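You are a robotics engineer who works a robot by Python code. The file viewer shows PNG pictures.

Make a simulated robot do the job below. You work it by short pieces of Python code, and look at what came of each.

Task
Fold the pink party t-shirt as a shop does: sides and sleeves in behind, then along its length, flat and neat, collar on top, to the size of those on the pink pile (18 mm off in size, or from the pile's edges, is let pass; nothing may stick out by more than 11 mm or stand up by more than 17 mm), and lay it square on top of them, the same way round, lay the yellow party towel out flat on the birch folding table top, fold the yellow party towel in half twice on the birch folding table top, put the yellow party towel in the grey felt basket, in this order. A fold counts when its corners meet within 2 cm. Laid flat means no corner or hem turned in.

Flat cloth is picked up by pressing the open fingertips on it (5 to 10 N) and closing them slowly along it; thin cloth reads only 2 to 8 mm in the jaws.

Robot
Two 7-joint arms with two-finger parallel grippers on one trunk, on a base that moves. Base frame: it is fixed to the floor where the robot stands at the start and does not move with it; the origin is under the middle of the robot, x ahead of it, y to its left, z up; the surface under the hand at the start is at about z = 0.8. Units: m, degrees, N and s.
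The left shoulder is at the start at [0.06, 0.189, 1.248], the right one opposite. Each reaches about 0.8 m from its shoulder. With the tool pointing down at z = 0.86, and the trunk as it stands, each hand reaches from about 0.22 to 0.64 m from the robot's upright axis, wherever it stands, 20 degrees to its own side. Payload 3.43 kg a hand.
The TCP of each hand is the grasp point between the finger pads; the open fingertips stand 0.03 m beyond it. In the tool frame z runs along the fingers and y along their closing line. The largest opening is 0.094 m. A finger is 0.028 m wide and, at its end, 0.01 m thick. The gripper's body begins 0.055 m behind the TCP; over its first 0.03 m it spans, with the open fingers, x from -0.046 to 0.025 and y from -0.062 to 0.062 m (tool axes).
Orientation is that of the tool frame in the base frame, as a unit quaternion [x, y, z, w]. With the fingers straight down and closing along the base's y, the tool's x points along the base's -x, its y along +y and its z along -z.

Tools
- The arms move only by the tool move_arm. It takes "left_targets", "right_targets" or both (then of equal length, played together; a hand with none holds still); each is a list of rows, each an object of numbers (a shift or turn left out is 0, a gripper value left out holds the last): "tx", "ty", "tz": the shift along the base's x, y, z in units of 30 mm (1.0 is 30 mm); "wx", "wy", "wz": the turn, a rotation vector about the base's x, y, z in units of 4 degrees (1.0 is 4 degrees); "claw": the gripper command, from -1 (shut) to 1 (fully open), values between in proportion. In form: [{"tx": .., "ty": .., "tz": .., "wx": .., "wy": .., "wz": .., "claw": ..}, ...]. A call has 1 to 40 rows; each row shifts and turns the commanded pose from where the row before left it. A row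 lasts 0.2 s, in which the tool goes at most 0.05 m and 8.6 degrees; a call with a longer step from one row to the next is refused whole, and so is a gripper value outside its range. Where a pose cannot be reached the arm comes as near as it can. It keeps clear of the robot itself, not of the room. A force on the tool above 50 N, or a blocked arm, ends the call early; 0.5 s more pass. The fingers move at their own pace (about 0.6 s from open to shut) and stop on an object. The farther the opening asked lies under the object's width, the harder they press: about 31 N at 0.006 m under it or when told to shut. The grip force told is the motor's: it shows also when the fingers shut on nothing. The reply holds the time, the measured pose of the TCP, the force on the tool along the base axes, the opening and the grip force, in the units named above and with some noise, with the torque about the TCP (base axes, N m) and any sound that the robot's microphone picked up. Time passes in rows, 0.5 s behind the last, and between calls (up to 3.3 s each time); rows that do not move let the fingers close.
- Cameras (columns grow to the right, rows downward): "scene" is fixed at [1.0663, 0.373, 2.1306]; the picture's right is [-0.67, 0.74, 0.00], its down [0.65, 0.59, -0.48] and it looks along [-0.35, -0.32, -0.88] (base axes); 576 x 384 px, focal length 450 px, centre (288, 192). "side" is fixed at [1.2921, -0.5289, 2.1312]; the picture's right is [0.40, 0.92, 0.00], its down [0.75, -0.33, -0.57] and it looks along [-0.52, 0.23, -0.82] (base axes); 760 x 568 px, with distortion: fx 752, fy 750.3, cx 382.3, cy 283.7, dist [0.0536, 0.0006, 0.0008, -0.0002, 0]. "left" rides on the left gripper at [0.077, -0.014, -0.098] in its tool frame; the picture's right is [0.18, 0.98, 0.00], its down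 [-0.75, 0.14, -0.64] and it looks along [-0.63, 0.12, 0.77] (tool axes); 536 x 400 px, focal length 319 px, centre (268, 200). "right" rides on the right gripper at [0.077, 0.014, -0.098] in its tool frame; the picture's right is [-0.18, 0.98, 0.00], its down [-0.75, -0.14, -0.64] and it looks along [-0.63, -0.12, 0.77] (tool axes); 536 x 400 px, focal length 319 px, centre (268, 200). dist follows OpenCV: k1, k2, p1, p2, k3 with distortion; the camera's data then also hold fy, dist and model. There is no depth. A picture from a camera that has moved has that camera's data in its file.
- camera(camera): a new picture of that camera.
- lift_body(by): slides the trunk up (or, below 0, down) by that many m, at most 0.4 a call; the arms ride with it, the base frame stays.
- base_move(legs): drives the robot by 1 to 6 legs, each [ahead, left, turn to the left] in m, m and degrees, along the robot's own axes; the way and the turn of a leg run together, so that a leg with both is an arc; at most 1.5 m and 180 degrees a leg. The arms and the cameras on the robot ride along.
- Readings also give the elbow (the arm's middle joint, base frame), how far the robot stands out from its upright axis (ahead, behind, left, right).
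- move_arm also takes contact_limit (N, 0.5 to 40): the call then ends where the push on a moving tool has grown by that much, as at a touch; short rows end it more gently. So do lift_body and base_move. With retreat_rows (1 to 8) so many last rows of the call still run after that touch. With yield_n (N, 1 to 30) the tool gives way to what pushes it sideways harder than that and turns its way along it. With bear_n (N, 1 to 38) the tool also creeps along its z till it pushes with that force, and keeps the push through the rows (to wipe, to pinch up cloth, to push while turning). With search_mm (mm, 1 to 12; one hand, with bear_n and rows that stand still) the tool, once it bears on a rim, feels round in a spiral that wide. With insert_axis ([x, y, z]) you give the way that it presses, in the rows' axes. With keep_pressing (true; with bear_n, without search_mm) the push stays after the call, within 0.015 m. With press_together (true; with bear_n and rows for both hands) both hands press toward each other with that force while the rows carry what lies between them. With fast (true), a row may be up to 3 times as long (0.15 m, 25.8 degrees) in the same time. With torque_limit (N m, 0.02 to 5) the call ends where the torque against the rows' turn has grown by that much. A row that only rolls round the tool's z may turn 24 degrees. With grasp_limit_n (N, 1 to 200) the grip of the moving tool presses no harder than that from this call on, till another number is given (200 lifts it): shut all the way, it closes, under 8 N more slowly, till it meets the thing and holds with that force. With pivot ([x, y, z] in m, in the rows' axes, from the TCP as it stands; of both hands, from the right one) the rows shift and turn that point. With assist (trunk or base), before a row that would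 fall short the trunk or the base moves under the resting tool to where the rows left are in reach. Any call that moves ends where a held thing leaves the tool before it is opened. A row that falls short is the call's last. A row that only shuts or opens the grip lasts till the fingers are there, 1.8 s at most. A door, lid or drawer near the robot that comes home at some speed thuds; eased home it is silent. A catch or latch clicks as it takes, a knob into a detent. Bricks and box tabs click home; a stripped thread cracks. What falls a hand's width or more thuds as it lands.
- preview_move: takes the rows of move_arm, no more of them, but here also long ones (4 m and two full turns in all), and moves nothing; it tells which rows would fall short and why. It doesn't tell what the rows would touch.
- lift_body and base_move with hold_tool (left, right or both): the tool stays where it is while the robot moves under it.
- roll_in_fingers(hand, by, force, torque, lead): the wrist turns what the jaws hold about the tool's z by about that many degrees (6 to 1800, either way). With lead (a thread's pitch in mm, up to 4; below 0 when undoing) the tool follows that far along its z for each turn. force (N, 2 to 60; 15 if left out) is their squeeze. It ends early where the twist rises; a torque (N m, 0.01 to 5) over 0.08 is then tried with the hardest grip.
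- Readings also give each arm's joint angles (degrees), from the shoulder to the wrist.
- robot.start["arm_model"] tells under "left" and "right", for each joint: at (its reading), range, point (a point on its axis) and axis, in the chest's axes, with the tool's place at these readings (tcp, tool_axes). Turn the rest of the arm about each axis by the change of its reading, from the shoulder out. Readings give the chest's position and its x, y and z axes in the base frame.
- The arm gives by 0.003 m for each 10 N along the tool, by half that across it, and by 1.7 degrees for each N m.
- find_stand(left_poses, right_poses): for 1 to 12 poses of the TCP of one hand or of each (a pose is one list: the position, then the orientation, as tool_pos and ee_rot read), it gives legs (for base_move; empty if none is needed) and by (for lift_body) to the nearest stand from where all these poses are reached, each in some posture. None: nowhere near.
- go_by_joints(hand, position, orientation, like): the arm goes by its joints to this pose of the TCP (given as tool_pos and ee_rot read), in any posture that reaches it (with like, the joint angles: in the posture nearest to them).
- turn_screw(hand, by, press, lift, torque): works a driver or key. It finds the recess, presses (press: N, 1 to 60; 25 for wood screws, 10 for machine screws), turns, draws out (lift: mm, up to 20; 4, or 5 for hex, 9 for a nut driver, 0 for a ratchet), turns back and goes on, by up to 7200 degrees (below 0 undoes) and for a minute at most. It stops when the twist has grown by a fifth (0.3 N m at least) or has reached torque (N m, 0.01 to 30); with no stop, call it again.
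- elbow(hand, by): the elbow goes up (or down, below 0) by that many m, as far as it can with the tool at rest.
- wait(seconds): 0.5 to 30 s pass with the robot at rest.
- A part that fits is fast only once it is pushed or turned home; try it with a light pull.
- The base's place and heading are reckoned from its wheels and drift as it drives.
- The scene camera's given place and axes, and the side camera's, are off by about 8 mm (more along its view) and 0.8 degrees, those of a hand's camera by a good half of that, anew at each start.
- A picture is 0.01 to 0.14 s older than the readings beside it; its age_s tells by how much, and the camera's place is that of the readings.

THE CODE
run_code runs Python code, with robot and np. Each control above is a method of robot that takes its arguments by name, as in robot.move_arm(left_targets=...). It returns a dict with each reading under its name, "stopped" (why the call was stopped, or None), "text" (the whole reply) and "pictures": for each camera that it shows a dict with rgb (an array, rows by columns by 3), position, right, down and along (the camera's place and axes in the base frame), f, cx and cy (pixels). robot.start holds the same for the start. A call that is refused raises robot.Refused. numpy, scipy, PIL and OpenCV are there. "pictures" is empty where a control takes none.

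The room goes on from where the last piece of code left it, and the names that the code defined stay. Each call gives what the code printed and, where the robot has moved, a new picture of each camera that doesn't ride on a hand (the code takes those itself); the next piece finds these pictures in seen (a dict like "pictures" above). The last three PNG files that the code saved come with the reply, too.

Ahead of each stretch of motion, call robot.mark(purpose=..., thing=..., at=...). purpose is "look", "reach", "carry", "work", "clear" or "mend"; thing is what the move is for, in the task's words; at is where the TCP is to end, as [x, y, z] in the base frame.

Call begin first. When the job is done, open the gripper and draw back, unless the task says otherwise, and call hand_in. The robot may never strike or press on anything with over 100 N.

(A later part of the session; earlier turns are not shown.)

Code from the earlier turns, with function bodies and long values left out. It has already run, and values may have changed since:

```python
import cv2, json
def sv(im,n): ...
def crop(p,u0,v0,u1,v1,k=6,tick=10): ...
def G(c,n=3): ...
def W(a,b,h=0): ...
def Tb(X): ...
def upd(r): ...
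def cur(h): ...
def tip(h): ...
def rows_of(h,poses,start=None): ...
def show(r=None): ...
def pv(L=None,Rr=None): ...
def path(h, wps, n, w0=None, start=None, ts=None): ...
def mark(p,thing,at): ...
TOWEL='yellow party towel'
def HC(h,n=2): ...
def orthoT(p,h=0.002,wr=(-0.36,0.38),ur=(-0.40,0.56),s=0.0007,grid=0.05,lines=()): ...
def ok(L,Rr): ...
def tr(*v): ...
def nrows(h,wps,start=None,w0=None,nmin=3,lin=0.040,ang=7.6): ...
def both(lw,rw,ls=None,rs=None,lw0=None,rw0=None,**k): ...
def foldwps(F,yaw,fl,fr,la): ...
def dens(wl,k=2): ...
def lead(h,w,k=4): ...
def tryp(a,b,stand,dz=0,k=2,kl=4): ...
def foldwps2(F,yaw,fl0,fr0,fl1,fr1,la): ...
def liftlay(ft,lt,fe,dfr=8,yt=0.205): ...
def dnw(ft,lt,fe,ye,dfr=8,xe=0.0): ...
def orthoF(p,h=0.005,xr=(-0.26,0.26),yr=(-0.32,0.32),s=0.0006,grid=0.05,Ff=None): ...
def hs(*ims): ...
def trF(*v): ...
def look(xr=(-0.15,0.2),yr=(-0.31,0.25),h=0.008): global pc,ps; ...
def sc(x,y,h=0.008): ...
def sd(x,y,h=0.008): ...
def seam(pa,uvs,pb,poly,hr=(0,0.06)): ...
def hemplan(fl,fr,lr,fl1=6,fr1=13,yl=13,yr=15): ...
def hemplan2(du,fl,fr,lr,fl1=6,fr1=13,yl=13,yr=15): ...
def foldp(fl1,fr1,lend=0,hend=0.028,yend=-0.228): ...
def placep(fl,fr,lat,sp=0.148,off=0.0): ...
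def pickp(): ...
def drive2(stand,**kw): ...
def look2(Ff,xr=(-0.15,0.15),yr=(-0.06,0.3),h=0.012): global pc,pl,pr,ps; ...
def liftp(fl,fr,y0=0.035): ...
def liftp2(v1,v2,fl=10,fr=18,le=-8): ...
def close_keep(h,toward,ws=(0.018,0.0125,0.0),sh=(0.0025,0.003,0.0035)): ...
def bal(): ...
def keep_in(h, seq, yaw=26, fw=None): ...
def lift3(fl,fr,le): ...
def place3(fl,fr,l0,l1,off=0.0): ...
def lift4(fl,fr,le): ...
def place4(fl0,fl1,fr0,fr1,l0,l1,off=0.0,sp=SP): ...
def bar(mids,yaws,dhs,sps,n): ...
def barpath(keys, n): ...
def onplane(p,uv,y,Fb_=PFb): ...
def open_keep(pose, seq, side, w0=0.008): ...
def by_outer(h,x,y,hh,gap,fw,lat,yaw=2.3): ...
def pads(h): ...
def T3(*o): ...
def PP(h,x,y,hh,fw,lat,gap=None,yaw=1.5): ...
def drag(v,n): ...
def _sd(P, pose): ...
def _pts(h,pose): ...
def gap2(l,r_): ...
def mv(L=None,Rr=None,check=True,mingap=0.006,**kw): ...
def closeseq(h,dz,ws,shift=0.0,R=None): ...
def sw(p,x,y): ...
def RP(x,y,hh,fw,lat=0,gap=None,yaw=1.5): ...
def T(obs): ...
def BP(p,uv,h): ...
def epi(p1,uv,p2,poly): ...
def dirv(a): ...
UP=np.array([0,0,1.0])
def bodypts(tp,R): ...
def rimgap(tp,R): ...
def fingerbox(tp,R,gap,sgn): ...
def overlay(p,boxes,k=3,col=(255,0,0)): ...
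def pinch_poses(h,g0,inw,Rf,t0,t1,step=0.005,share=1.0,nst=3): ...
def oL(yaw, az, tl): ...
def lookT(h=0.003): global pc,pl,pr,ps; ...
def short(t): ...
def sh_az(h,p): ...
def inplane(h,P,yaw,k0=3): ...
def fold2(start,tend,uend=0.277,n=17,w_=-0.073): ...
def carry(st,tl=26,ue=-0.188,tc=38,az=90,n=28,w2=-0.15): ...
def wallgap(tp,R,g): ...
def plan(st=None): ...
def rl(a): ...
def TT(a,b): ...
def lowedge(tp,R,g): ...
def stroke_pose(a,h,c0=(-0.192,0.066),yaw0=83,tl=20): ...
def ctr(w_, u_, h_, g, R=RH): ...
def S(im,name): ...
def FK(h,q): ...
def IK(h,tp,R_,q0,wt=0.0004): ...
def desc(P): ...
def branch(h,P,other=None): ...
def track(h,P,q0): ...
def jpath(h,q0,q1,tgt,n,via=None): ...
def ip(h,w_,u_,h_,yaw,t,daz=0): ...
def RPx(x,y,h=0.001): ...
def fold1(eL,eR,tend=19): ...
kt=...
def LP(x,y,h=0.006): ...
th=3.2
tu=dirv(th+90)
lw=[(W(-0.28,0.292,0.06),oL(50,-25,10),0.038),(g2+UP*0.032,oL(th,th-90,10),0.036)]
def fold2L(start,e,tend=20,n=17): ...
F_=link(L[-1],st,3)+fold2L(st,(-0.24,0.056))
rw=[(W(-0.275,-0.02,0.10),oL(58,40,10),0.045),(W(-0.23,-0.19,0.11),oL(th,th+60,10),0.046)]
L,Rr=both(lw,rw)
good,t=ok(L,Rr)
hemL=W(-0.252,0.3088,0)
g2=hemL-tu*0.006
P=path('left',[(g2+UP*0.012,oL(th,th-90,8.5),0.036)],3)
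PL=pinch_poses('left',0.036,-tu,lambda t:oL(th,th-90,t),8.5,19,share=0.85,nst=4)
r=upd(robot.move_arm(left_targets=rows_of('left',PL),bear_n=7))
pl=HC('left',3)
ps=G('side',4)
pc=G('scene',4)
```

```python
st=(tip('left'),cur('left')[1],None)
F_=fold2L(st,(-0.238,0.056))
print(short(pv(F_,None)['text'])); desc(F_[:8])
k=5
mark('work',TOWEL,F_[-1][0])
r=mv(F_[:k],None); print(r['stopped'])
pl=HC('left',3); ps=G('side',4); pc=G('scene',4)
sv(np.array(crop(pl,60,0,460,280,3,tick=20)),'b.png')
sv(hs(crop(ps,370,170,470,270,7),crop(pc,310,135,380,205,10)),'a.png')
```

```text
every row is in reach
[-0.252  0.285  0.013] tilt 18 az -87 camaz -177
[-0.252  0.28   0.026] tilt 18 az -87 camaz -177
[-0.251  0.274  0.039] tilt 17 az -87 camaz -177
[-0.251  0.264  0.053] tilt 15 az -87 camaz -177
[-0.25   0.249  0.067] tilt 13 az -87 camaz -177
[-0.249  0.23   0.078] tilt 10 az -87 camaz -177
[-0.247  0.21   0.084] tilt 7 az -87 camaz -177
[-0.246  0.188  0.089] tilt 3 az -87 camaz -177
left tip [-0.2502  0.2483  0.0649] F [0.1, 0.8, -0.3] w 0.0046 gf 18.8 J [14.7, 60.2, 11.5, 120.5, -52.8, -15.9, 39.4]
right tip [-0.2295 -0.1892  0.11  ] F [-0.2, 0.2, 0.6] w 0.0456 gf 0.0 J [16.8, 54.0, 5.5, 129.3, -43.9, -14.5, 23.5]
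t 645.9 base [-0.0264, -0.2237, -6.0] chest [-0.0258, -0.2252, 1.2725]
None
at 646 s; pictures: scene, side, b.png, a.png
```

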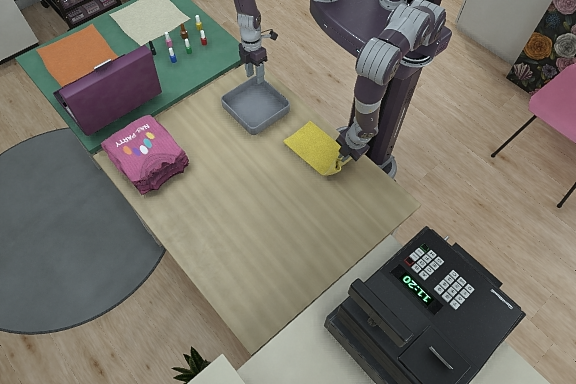

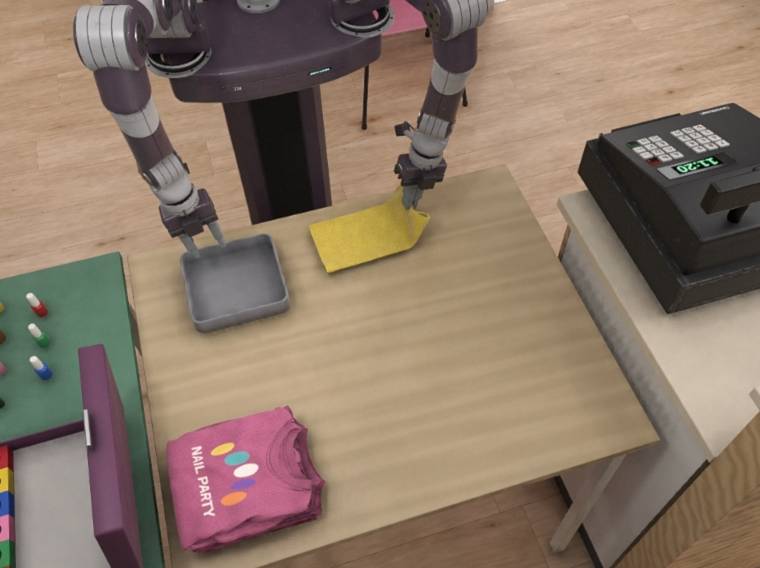

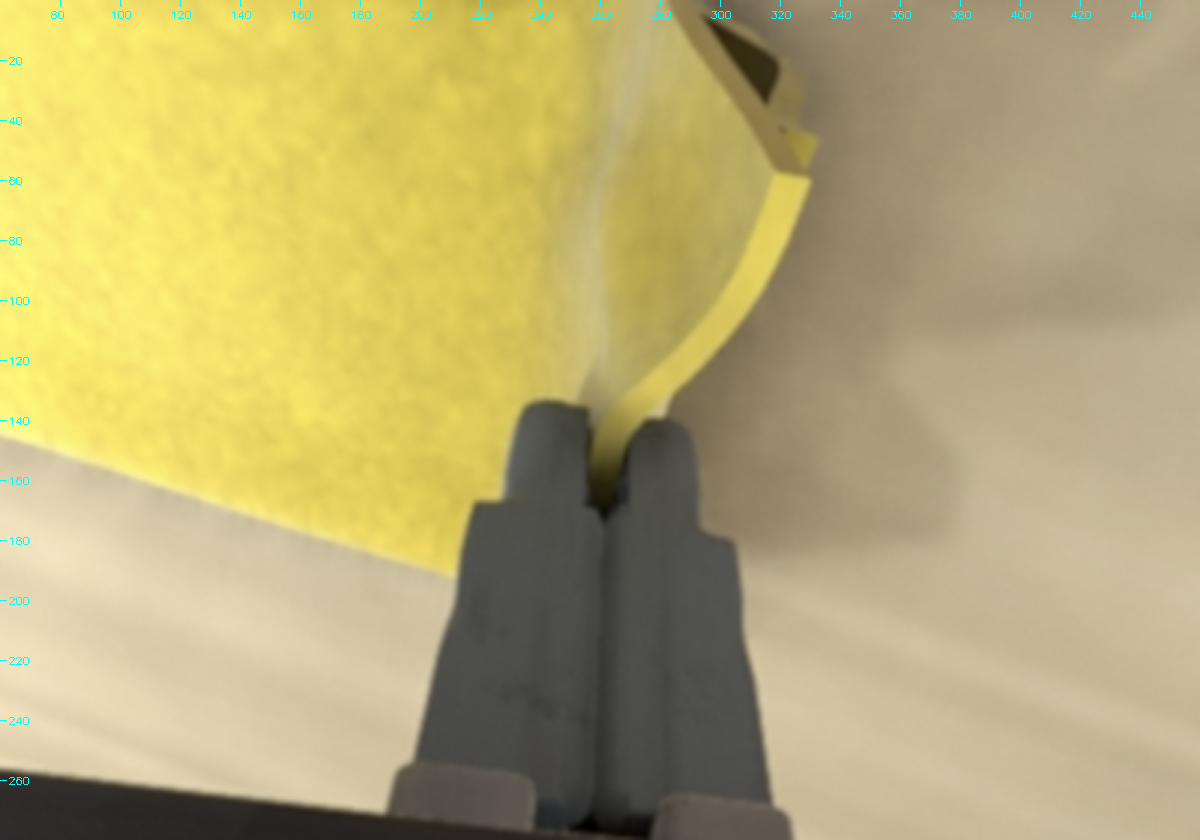

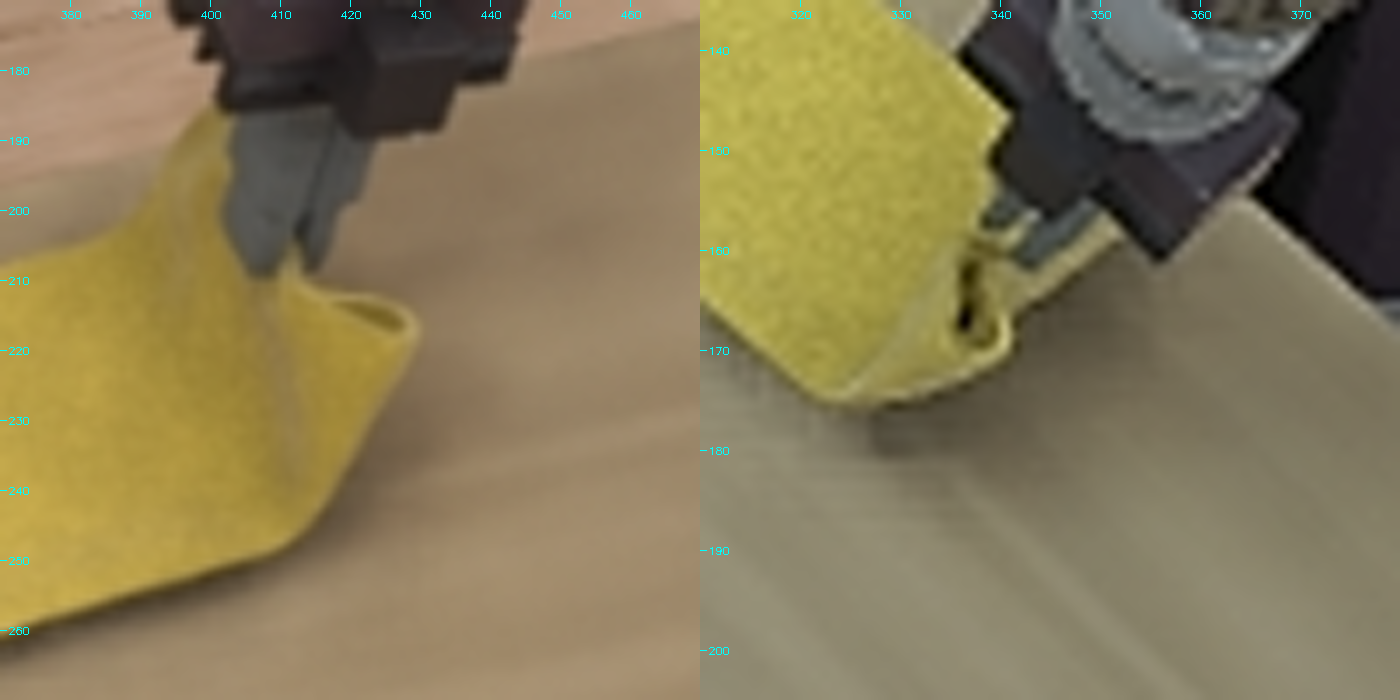

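```python
F_=fold2L(st,(-0.2385,0.066),n=18)
# continue from the present point of the arc
d_=[np.linalg.norm(a[0]-tip('left')) for a in F_]; k=int(np.argmin(d_))+1
if Tb(F_[k][0])[1]>Tb(tip('left'))[1]-0.008: k+=1
P=F_[k:]
good,t=ok(P,None); print(len(P),short(t)); desc(P[::3])
if good:
    r=mv(P,None); print(r['stopped'])
    kt=dict(wr=(-0.36,-0.12),ur=(-0.03,0.23),s=0.0004)
    lookT(0.008)
```

```text
13 every row is in reach
[-0.249  0.24   0.074] tilt 11 az -87 camaz -177
[-0.246  0.181  0.091] tilt 2 az -87 camaz -177
[-0.242  0.122  0.078] tilt 9 az 93 camaz -177
[-0.239  0.082  0.051] tilt 16 az 93 camaz -177
[-0.238  0.066  0.026] tilt 20 az 93 camaz -177
left tip [-0.2375  0.0666  0.0258] F [0.1, 1.2, -0.1] w 0.0029 gf 16.9 J [-40.5, 82.9, -13.7, 106.2, 140.9, -23.4, -98.3]
right tip [-0.2299 -0.1901  0.1097] F [-0.1, 0.5, 0.3] w 0.0456 gf 0.1 J [16.7, 54.0, 5.5, 129.3, -43.8, -14.6, 23.4]
t 649.6 base [-0.0264, -0.2237, -6.0] chest [-0.026, -0.227, 1.2726]
None
at 650 s; pictures: scene, side, a.png, b.png
```

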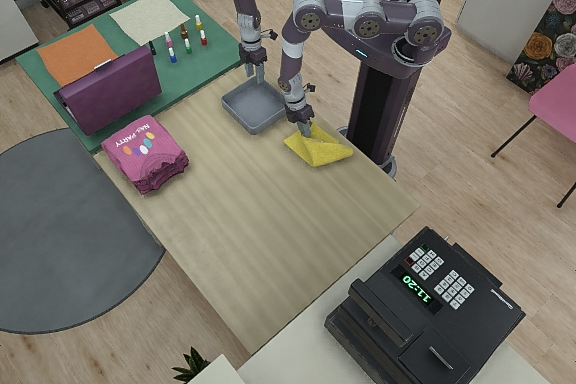

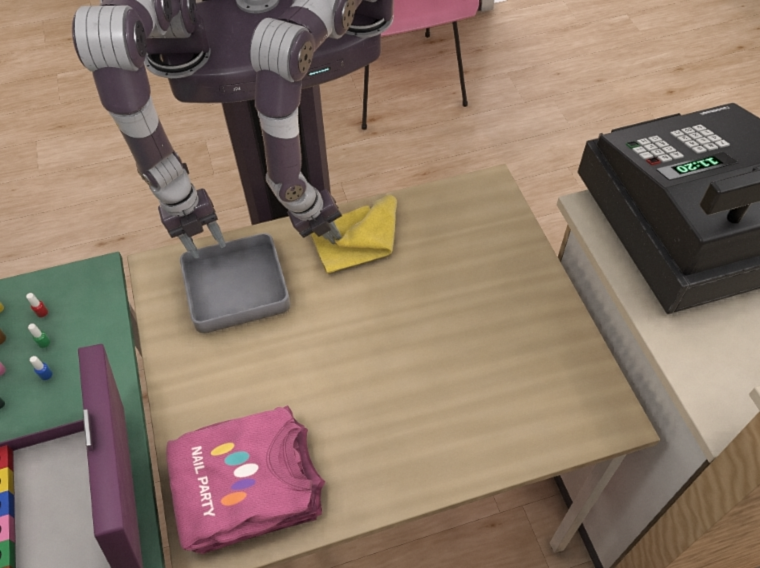

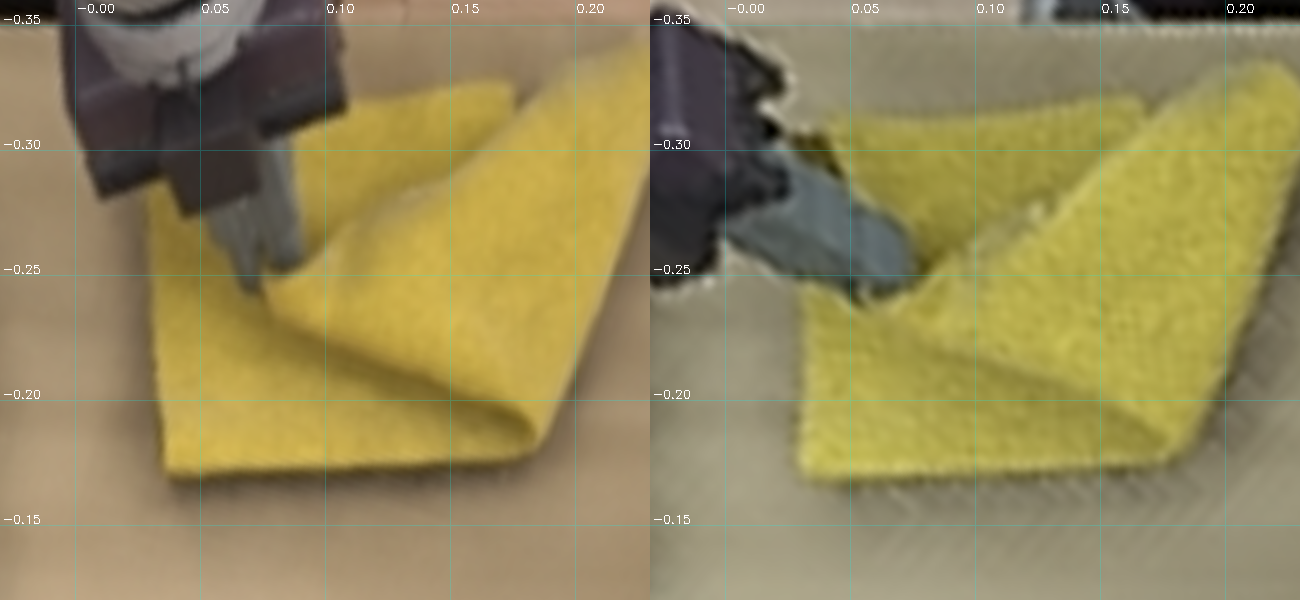

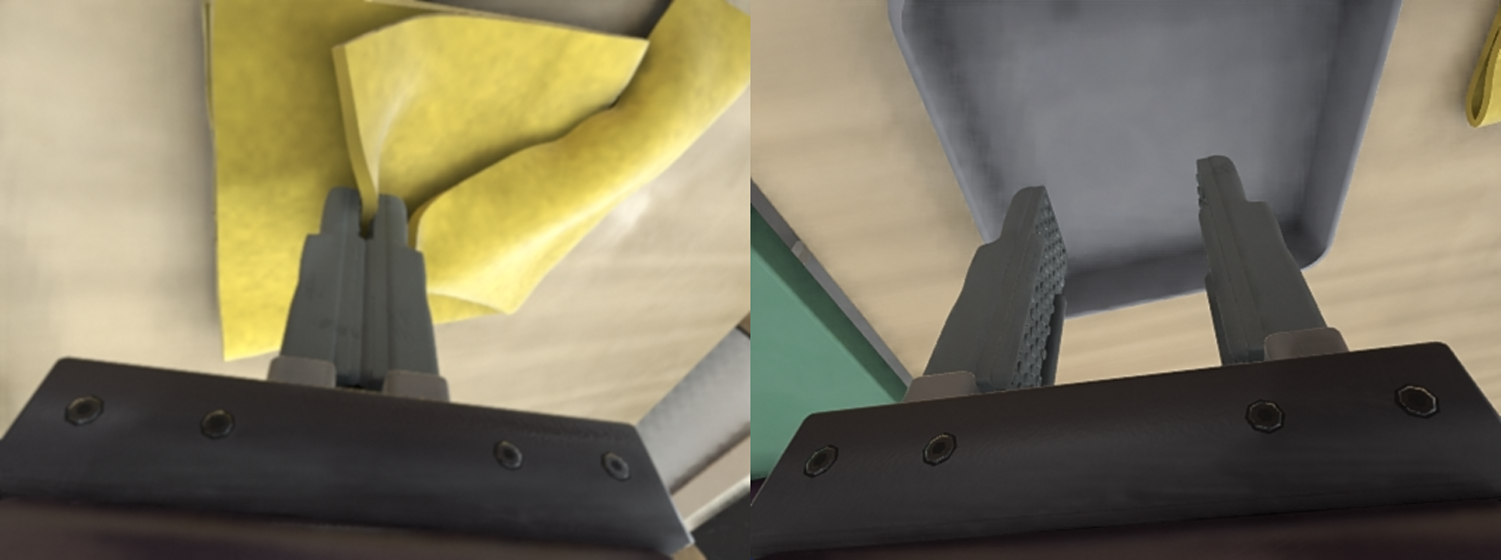

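```python
sv(hs(crop(ps,305,185,410,280,7),crop(pc,278,110,360,175,10)),'a.png')
sv(np.array(crop(pl,130,0,536,280,3,tick=20)),'b.png')
print(T([(ps,(394,196)),(pc,(353,152))]),T([(ps,(391,254)),(pc,(315,167))]))
```

```text
(array([-0.3197,  0.235 ,  0.0253]), [0.0019, 0.0019]) (array([-0.1854,  0.1838, -0.0006]), [0.001, 0.001])
at 650 s; pictures: a.png, b.png
```

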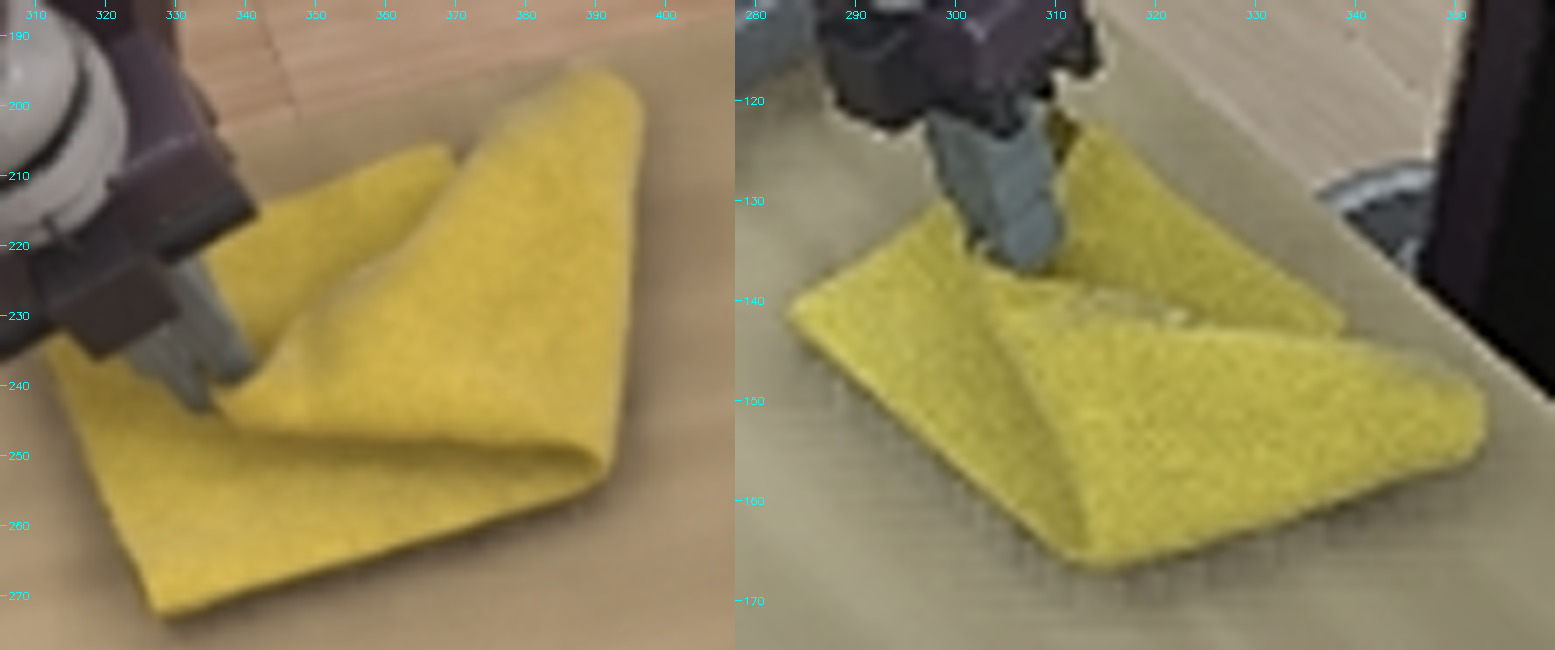

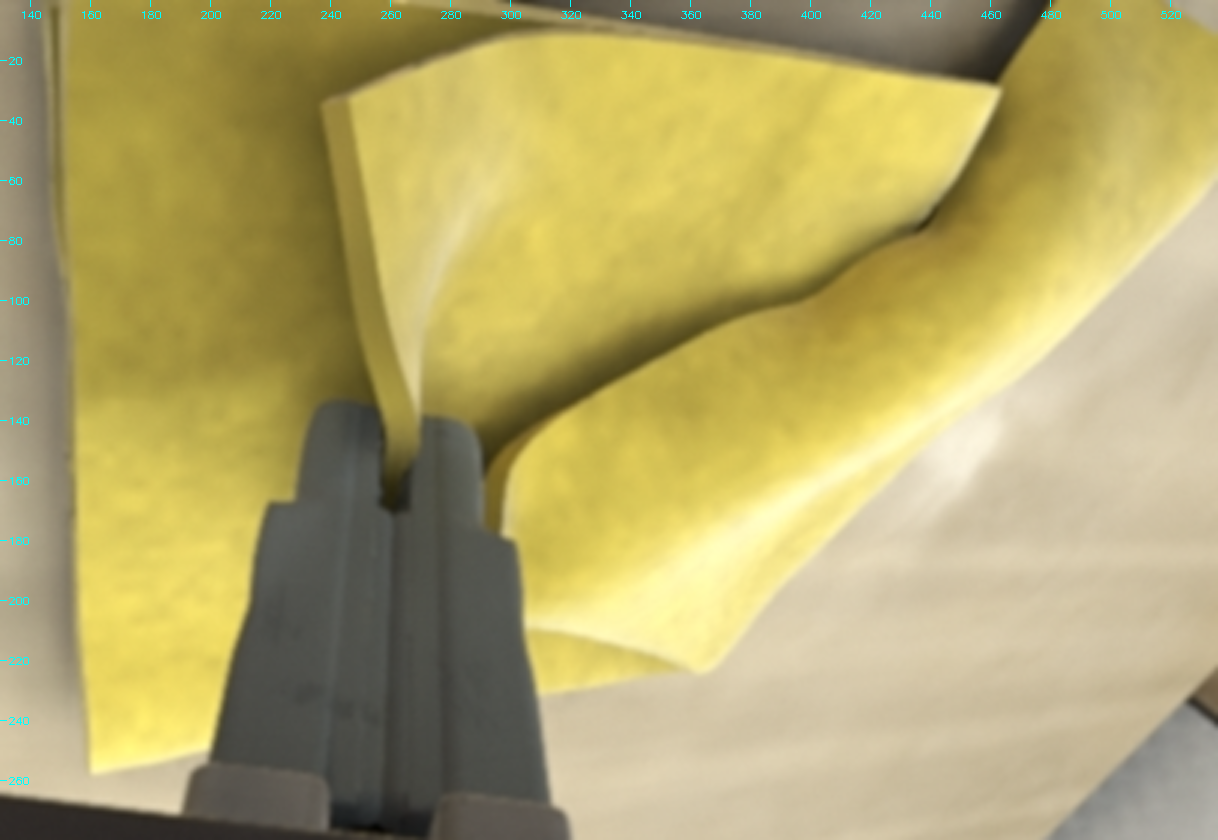

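```python
wp=[(W(-0.240,0.092,0.062),oL(th,th+90,14),None),(W(-0.243,0.135,0.092),oL(th,th+90,7),None),(W(-0.246,0.185,0.102),oL(th,th-90,2),None),(W(-0.249,0.235,0.085),oL(th,th-90,11),None),(W(-0.251,0.262,0.062),oL(th,th-90,16),None)]
P=path('left',wp,13)
good,t=ok(P,None); print(len(P),short(t))
if good:
    mark('mend',TOWEL,W(-0.252,0.285,0.015))
    r=mv(P,None); print(r['stopped'])
    kt=dict(wr=(-0.36,-0.10),ur=(-0.02,0.34),s=0.0005)
    pl=HC('left',3); ps=G('side',4); pc=G('scene',4)
    sv(np.array(crop(pl,60,0,460,280,3,tick=20)),'b.png')
    sv(hs(crop(ps,350,170,460,270,7),crop(pc,305,135,380,205,10)),'a.png')
```

```text
13 every row is in reach
left tip [-0.2509  0.2622  0.0618] F [0.0, 0.4, 0.3] w 0.0029 gf 16.8 J [19.8, 63.7, 5.9, 122.3, -64.5, -16.9, 46.0]
right tip [-0.23   -0.1893  0.11  ] F [0.0, 0.5, 0.6] w 0.0456 gf 0.1 J [16.8, 56.8, -1.0, 133.2, -43.4, -14.7, 23.0]
t 653.4 base [-0.0264, -0.2237, -6.0] chest [-0.0259, -0.2252, 1.2691]
None
at 653 s; pictures: scene, side, b.png, a.png
```

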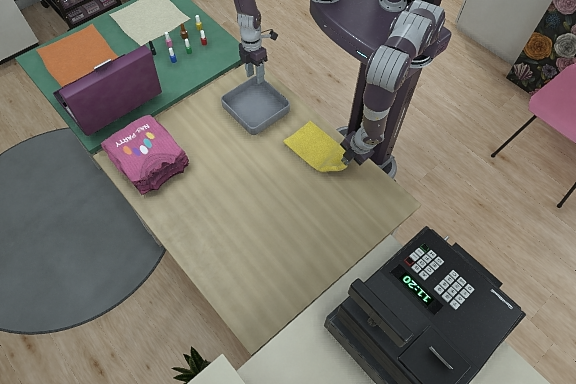

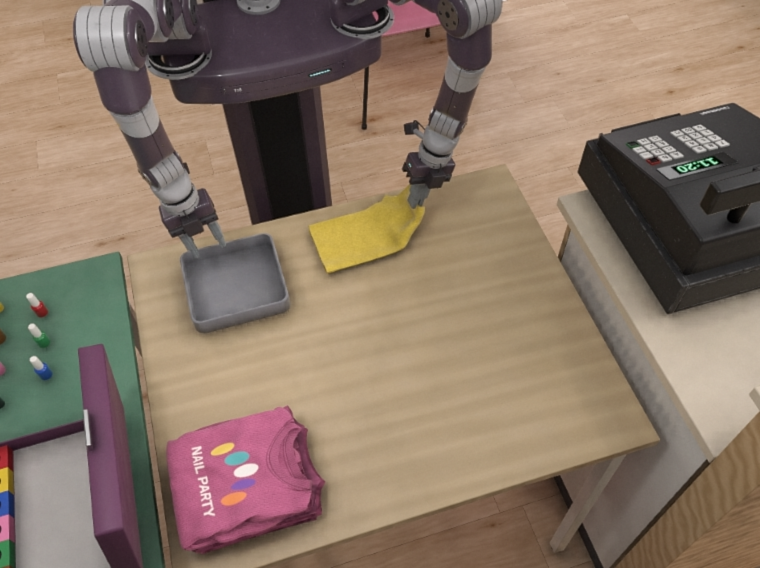

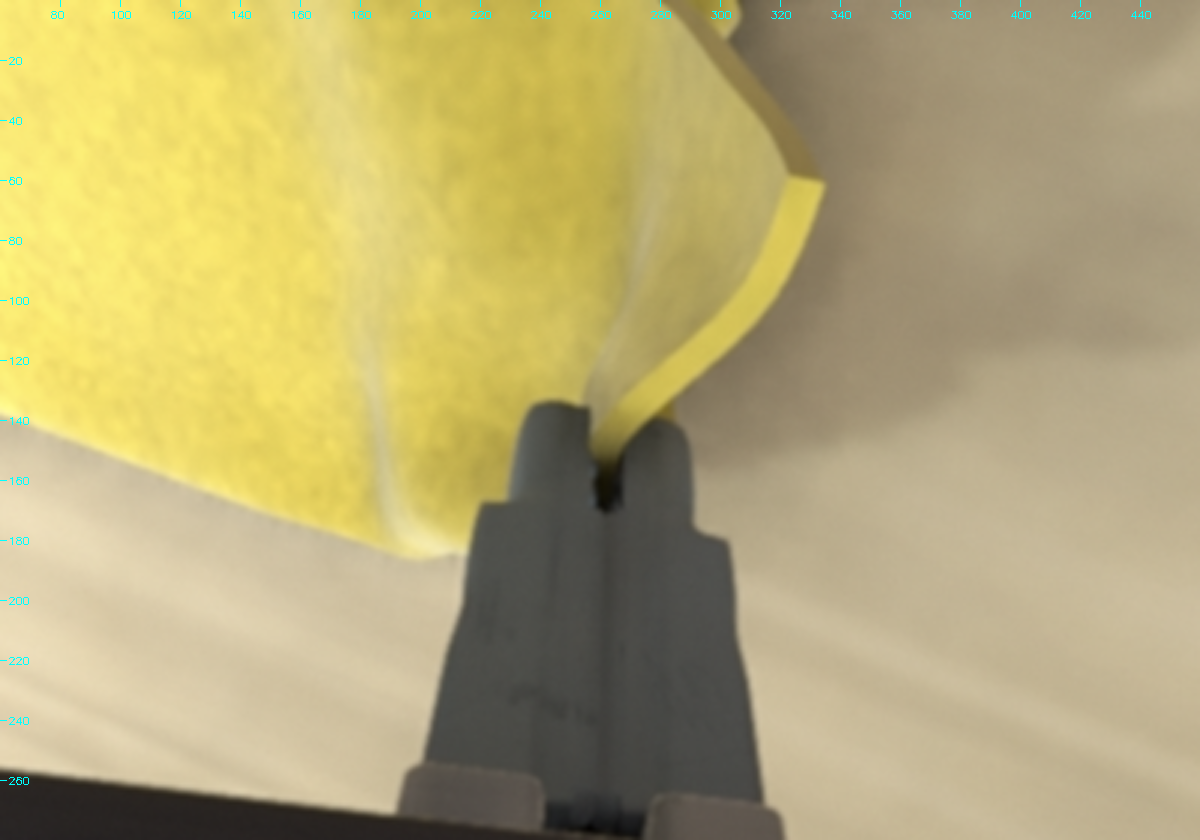

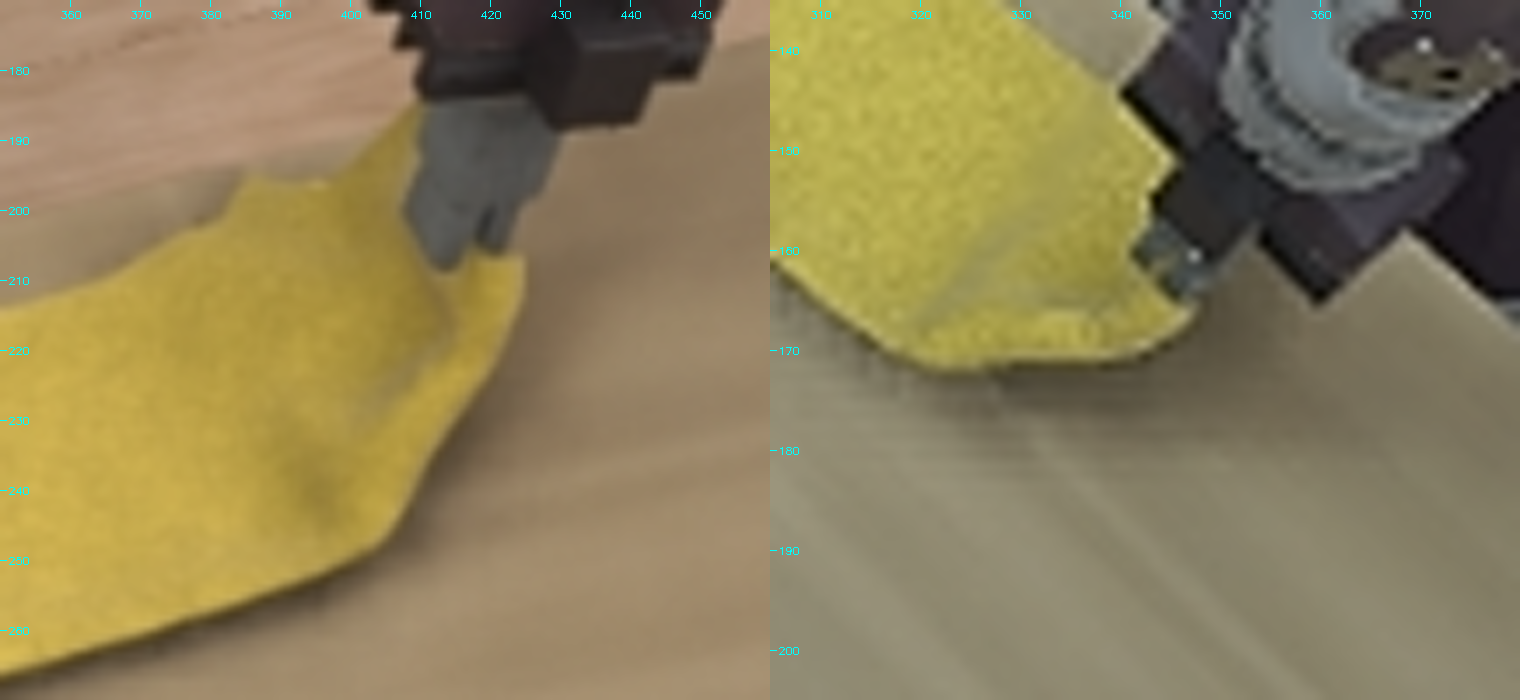

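```python
g3=W(-0.240,0.027+0.009,0)
rw=[(W(-0.235,-0.05,0.095),oL(th,th+80,9),0.043),(g3+UP*0.028,oL(th,th+90,8),0.042)]
P=path('right',rw,nrows('right',rw))
good,t=ok(None,P); print(len(P),short(t))
if good:
    mark('mend',TOWEL,g3)
    r=mv(None,P); print(r['stopped'])
    pr=HC('right',3)
    sv(pr['rgb'].repeat(2,0).repeat(2,1),'a.png')
    sv(overlay(pr,[fingerbox(g3+UP*0.001,cur('right')[1],0.042,s) for s in (1,-1)],k=3)[0:800,450:1150],'b.png')
```

```text
8 every row is in reach
left tip [-0.2508  0.2633  0.0617] F [-0.1, 0.5, -0.1] w 0.0029 gf 16.5 J [19.8, 63.7, 5.8, 122.3, -64.6, -16.9, 46.0]
right tip [-0.2397  0.0363  0.0279] F [0.1, 0.5, 0.4] w 0.0426 gf 0.1 J [-28.5, 72.4, -1.4, 116.1, -33.5, -12.8, 59.0]
t 656.0 base [-0.0264, -0.2237, -6.0] chest [-0.0255, -0.224, 1.2691]
None
at 656 s; pictures: scene, side, a.png, b.png
```

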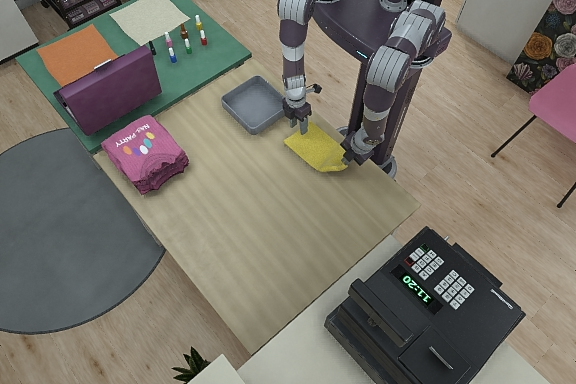

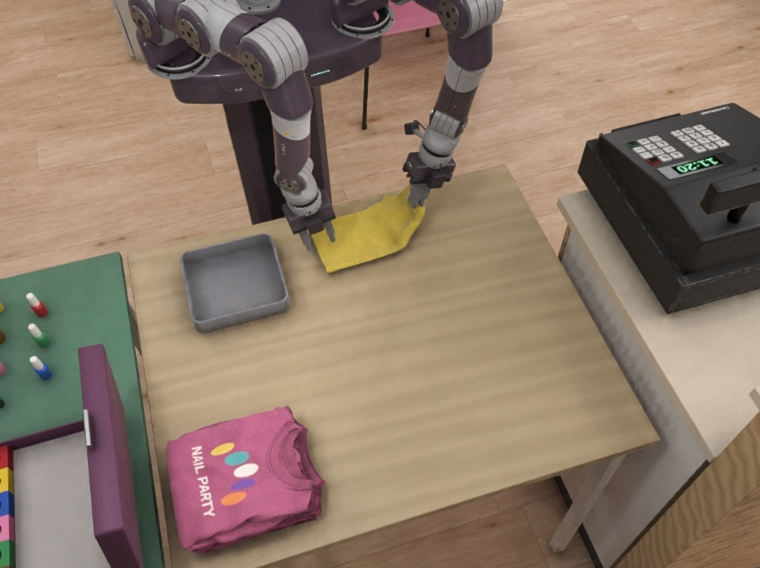

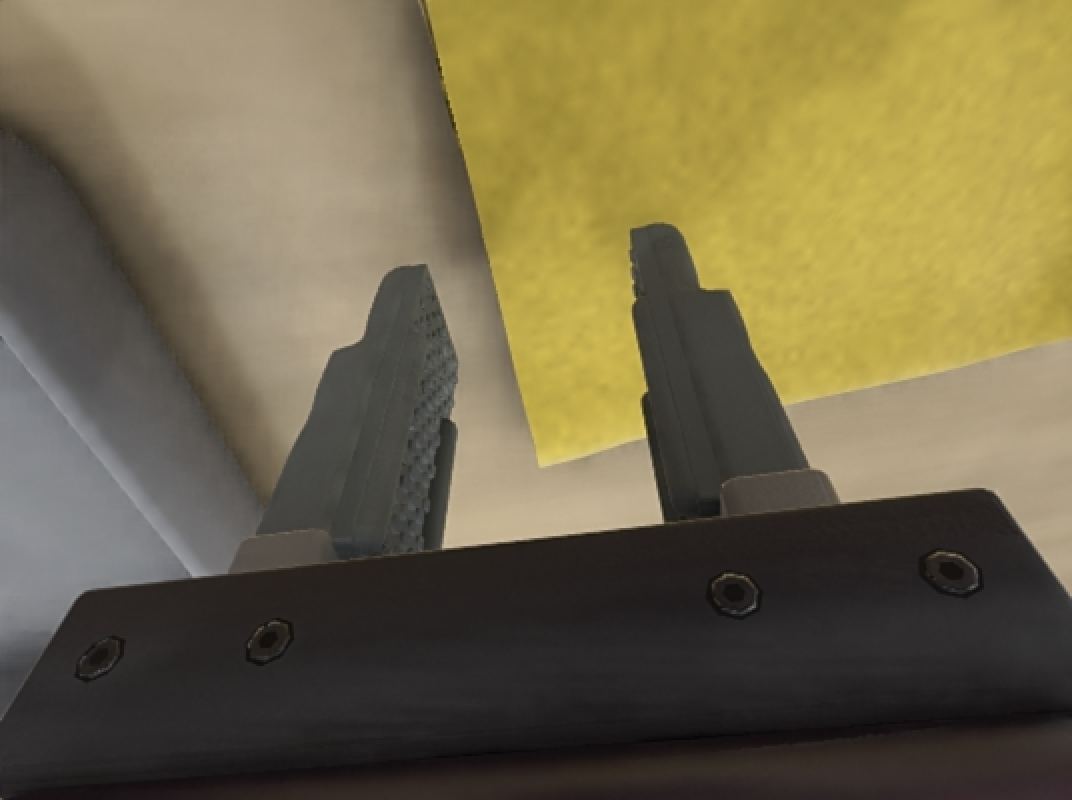

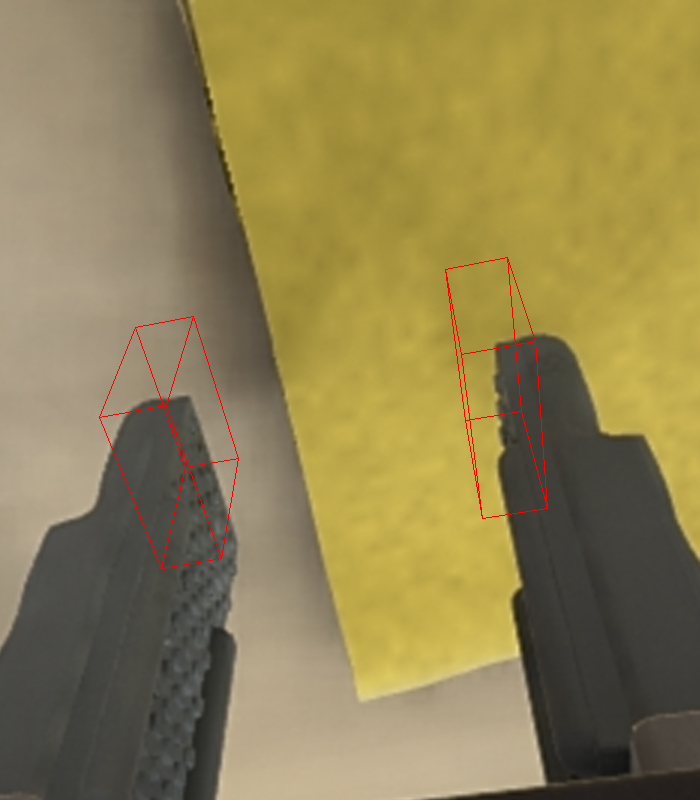

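```python
hm=BP(pr,(242.5-1,125-1),0.004); print(hm,BP(pr,(270-1,233-1),0.006),BP(pr,(214-1,5-1),0.005))
g3=W(-0.241,hm[1]+0.0005+0.010,0)
P=path('right',[(g3+UP*0.007,oL(th,th+90,8.5),0.042)],3)
r=mv(None,P)
PR=pinch_poses('right',0.042,tu,lambda t:oL(th,th+90,t),9,15,share=0.8,nst=4)
print(short(pv(None,PR)['text']))
r=upd(robot.move_arm(right_targets=rows_of('right',PR),bear_n=7)); show(r); print(r['stopped'])
pr=HC('right',3); ps=G('side',4); pc=G('scene',4)
sv(np.array(crop(pr,130,0,430,260,3)),'b.png')
sv(hs(crop(ps,295,180,440,280,6),crop(pc,275,110,365,180,8)),'a.png')
```

```text
[-0.243   0.0261  0.004 ] [-0.1656  0.0295  0.006 ] [-0.2958  0.0246  0.005 ]
left tip [-0.2507  0.2632  0.0618] F [0.1, 0.6, 0.1] w 0.0029 gf 16.5 J [19.8, 63.6, 5.9, 122.3, -64.5, -16.9, 46.0]
right tip [-0.2412  0.0357  0.0077] F [-0.1, 0.2, 0.2] w 0.0426 gf 0.2 J [-28.1, 75.7, -0.6, 113.1, -32.8, -14.3, 57.9]
t 657.0 base [-0.0264, -0.2237, -6.0] chest [-0.0254, -0.2242, 1.2691]
every row is in reach
left tip [-0.2509  0.263   0.0618] F [0.1, 0.4, 0.1] w 0.0029 gf 16.5 J [19.8, 63.7, 5.8, 122.3, -64.6, -16.9, 46.1]
right tip [-0.2418  0.0527  0.0001] F [-0.2, -1.1, 3.5] w 0.0115 gf 17.4 J [-26.5, 78.4, -1.1, 111.9, -42.6, -20.6, 65.1]
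t 659.7 base [-0.0264, -0.2237, -6.0] chest [-0.0258, -0.2244, 1.2691]
None
at 660 s; pictures: scene, side, b.png, a.png
```

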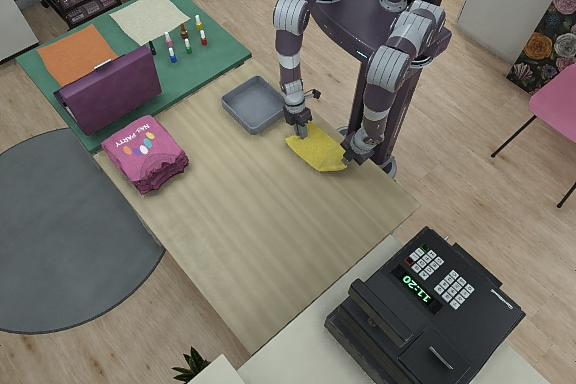

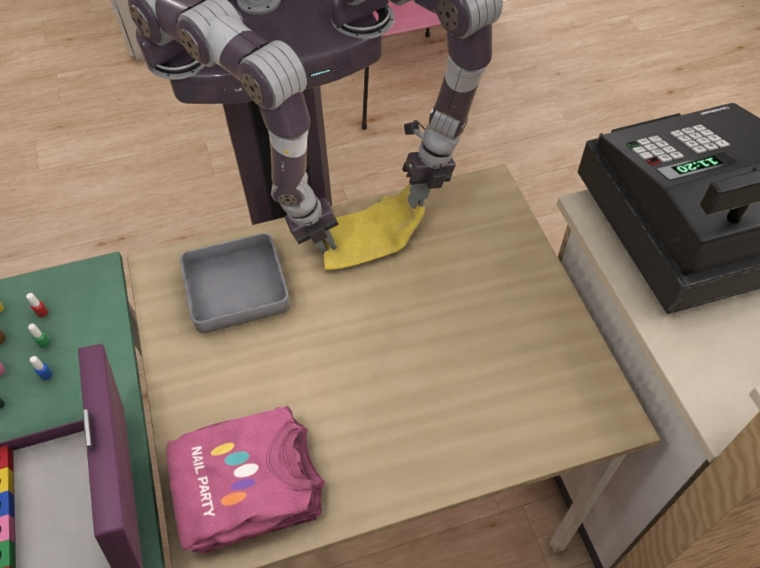

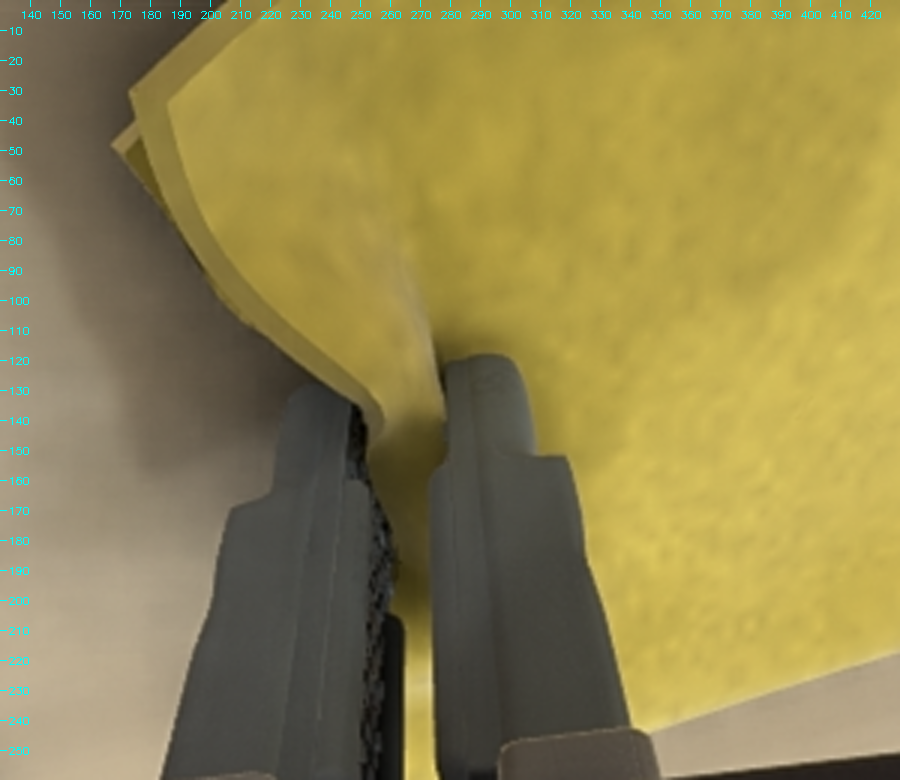

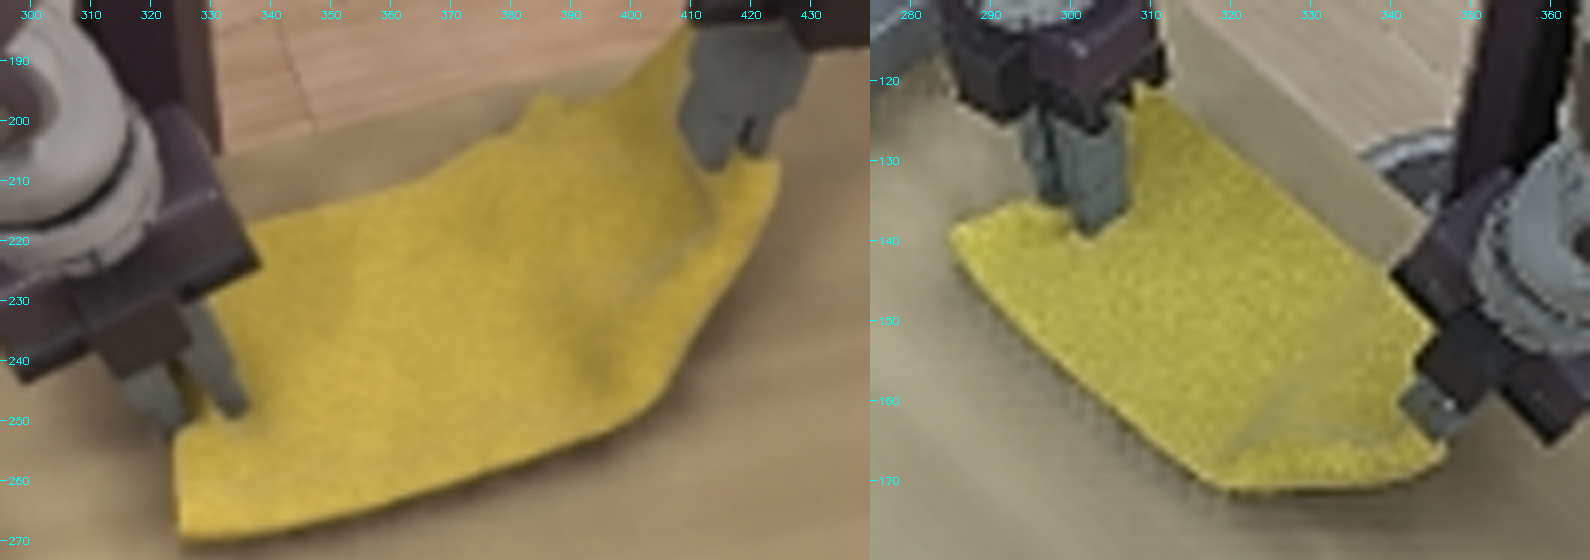

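```python
lw=[(W(-0.262,0.258,0.12),oL(th,th-90,16),None),(W(-0.285,0.255,0.172),oL(th,th-90,16),None)]
rw=[(W(-0.252,0.053,0.05),oL(th,th+90,18),None),(W(-0.275,0.053,0.095),oL(th,th+90,22),None)]
L,Rr=both(lw,rw,lin=0.02)
print(np.round([np.linalg.norm(a[0]-b[0]) for a,b in zip(L,Rr)],3))
good,t=ok(L,Rr); print(len(L),short(t))
if good:
    mark('mend',TOWEL,lw[-1][0])
    r=mv(L,Rr); print(r['stopped'])
    pl=HC('left',2); pr=HC('right',2); ps=G('side',3); pc=G('scene',4)
    sv(cv2.resize(np.hstack([pl['rgb'],pr['rgb']]),None,fx=1.4,fy=1.4,interpolation=cv2.INTER_CUBIC),'b.png')
    sv(hs(crop(ps,275,130,430,260,5),crop(pc,275,80,375,180,7)),'a.png')
```

```text
[0.219 0.218 0.217 0.216 0.216 0.216 0.216 0.216]
8 every row is in reach
left tip [-0.286   0.255   0.1718] F [0.0, 0.5, -0.2] w 0.0029 gf 16.6 J [21.1, 45.3, -2.1, 143.6, -84.6, -15.3, 65.2]
right tip [-0.2755  0.0533  0.0936] F [0.4, 0.1, 0.3] w 0.0113 gf 17.2 J [-24.7, 61.4, 2.0, 129.9, -44.5, -29.6, 64.2]
t 661.6 base [-0.0264, -0.2237, -6.0] chest [-0.0262, -0.2241, 1.2691]
None
at 662 s; pictures: scene, side, b.png, a.png
```

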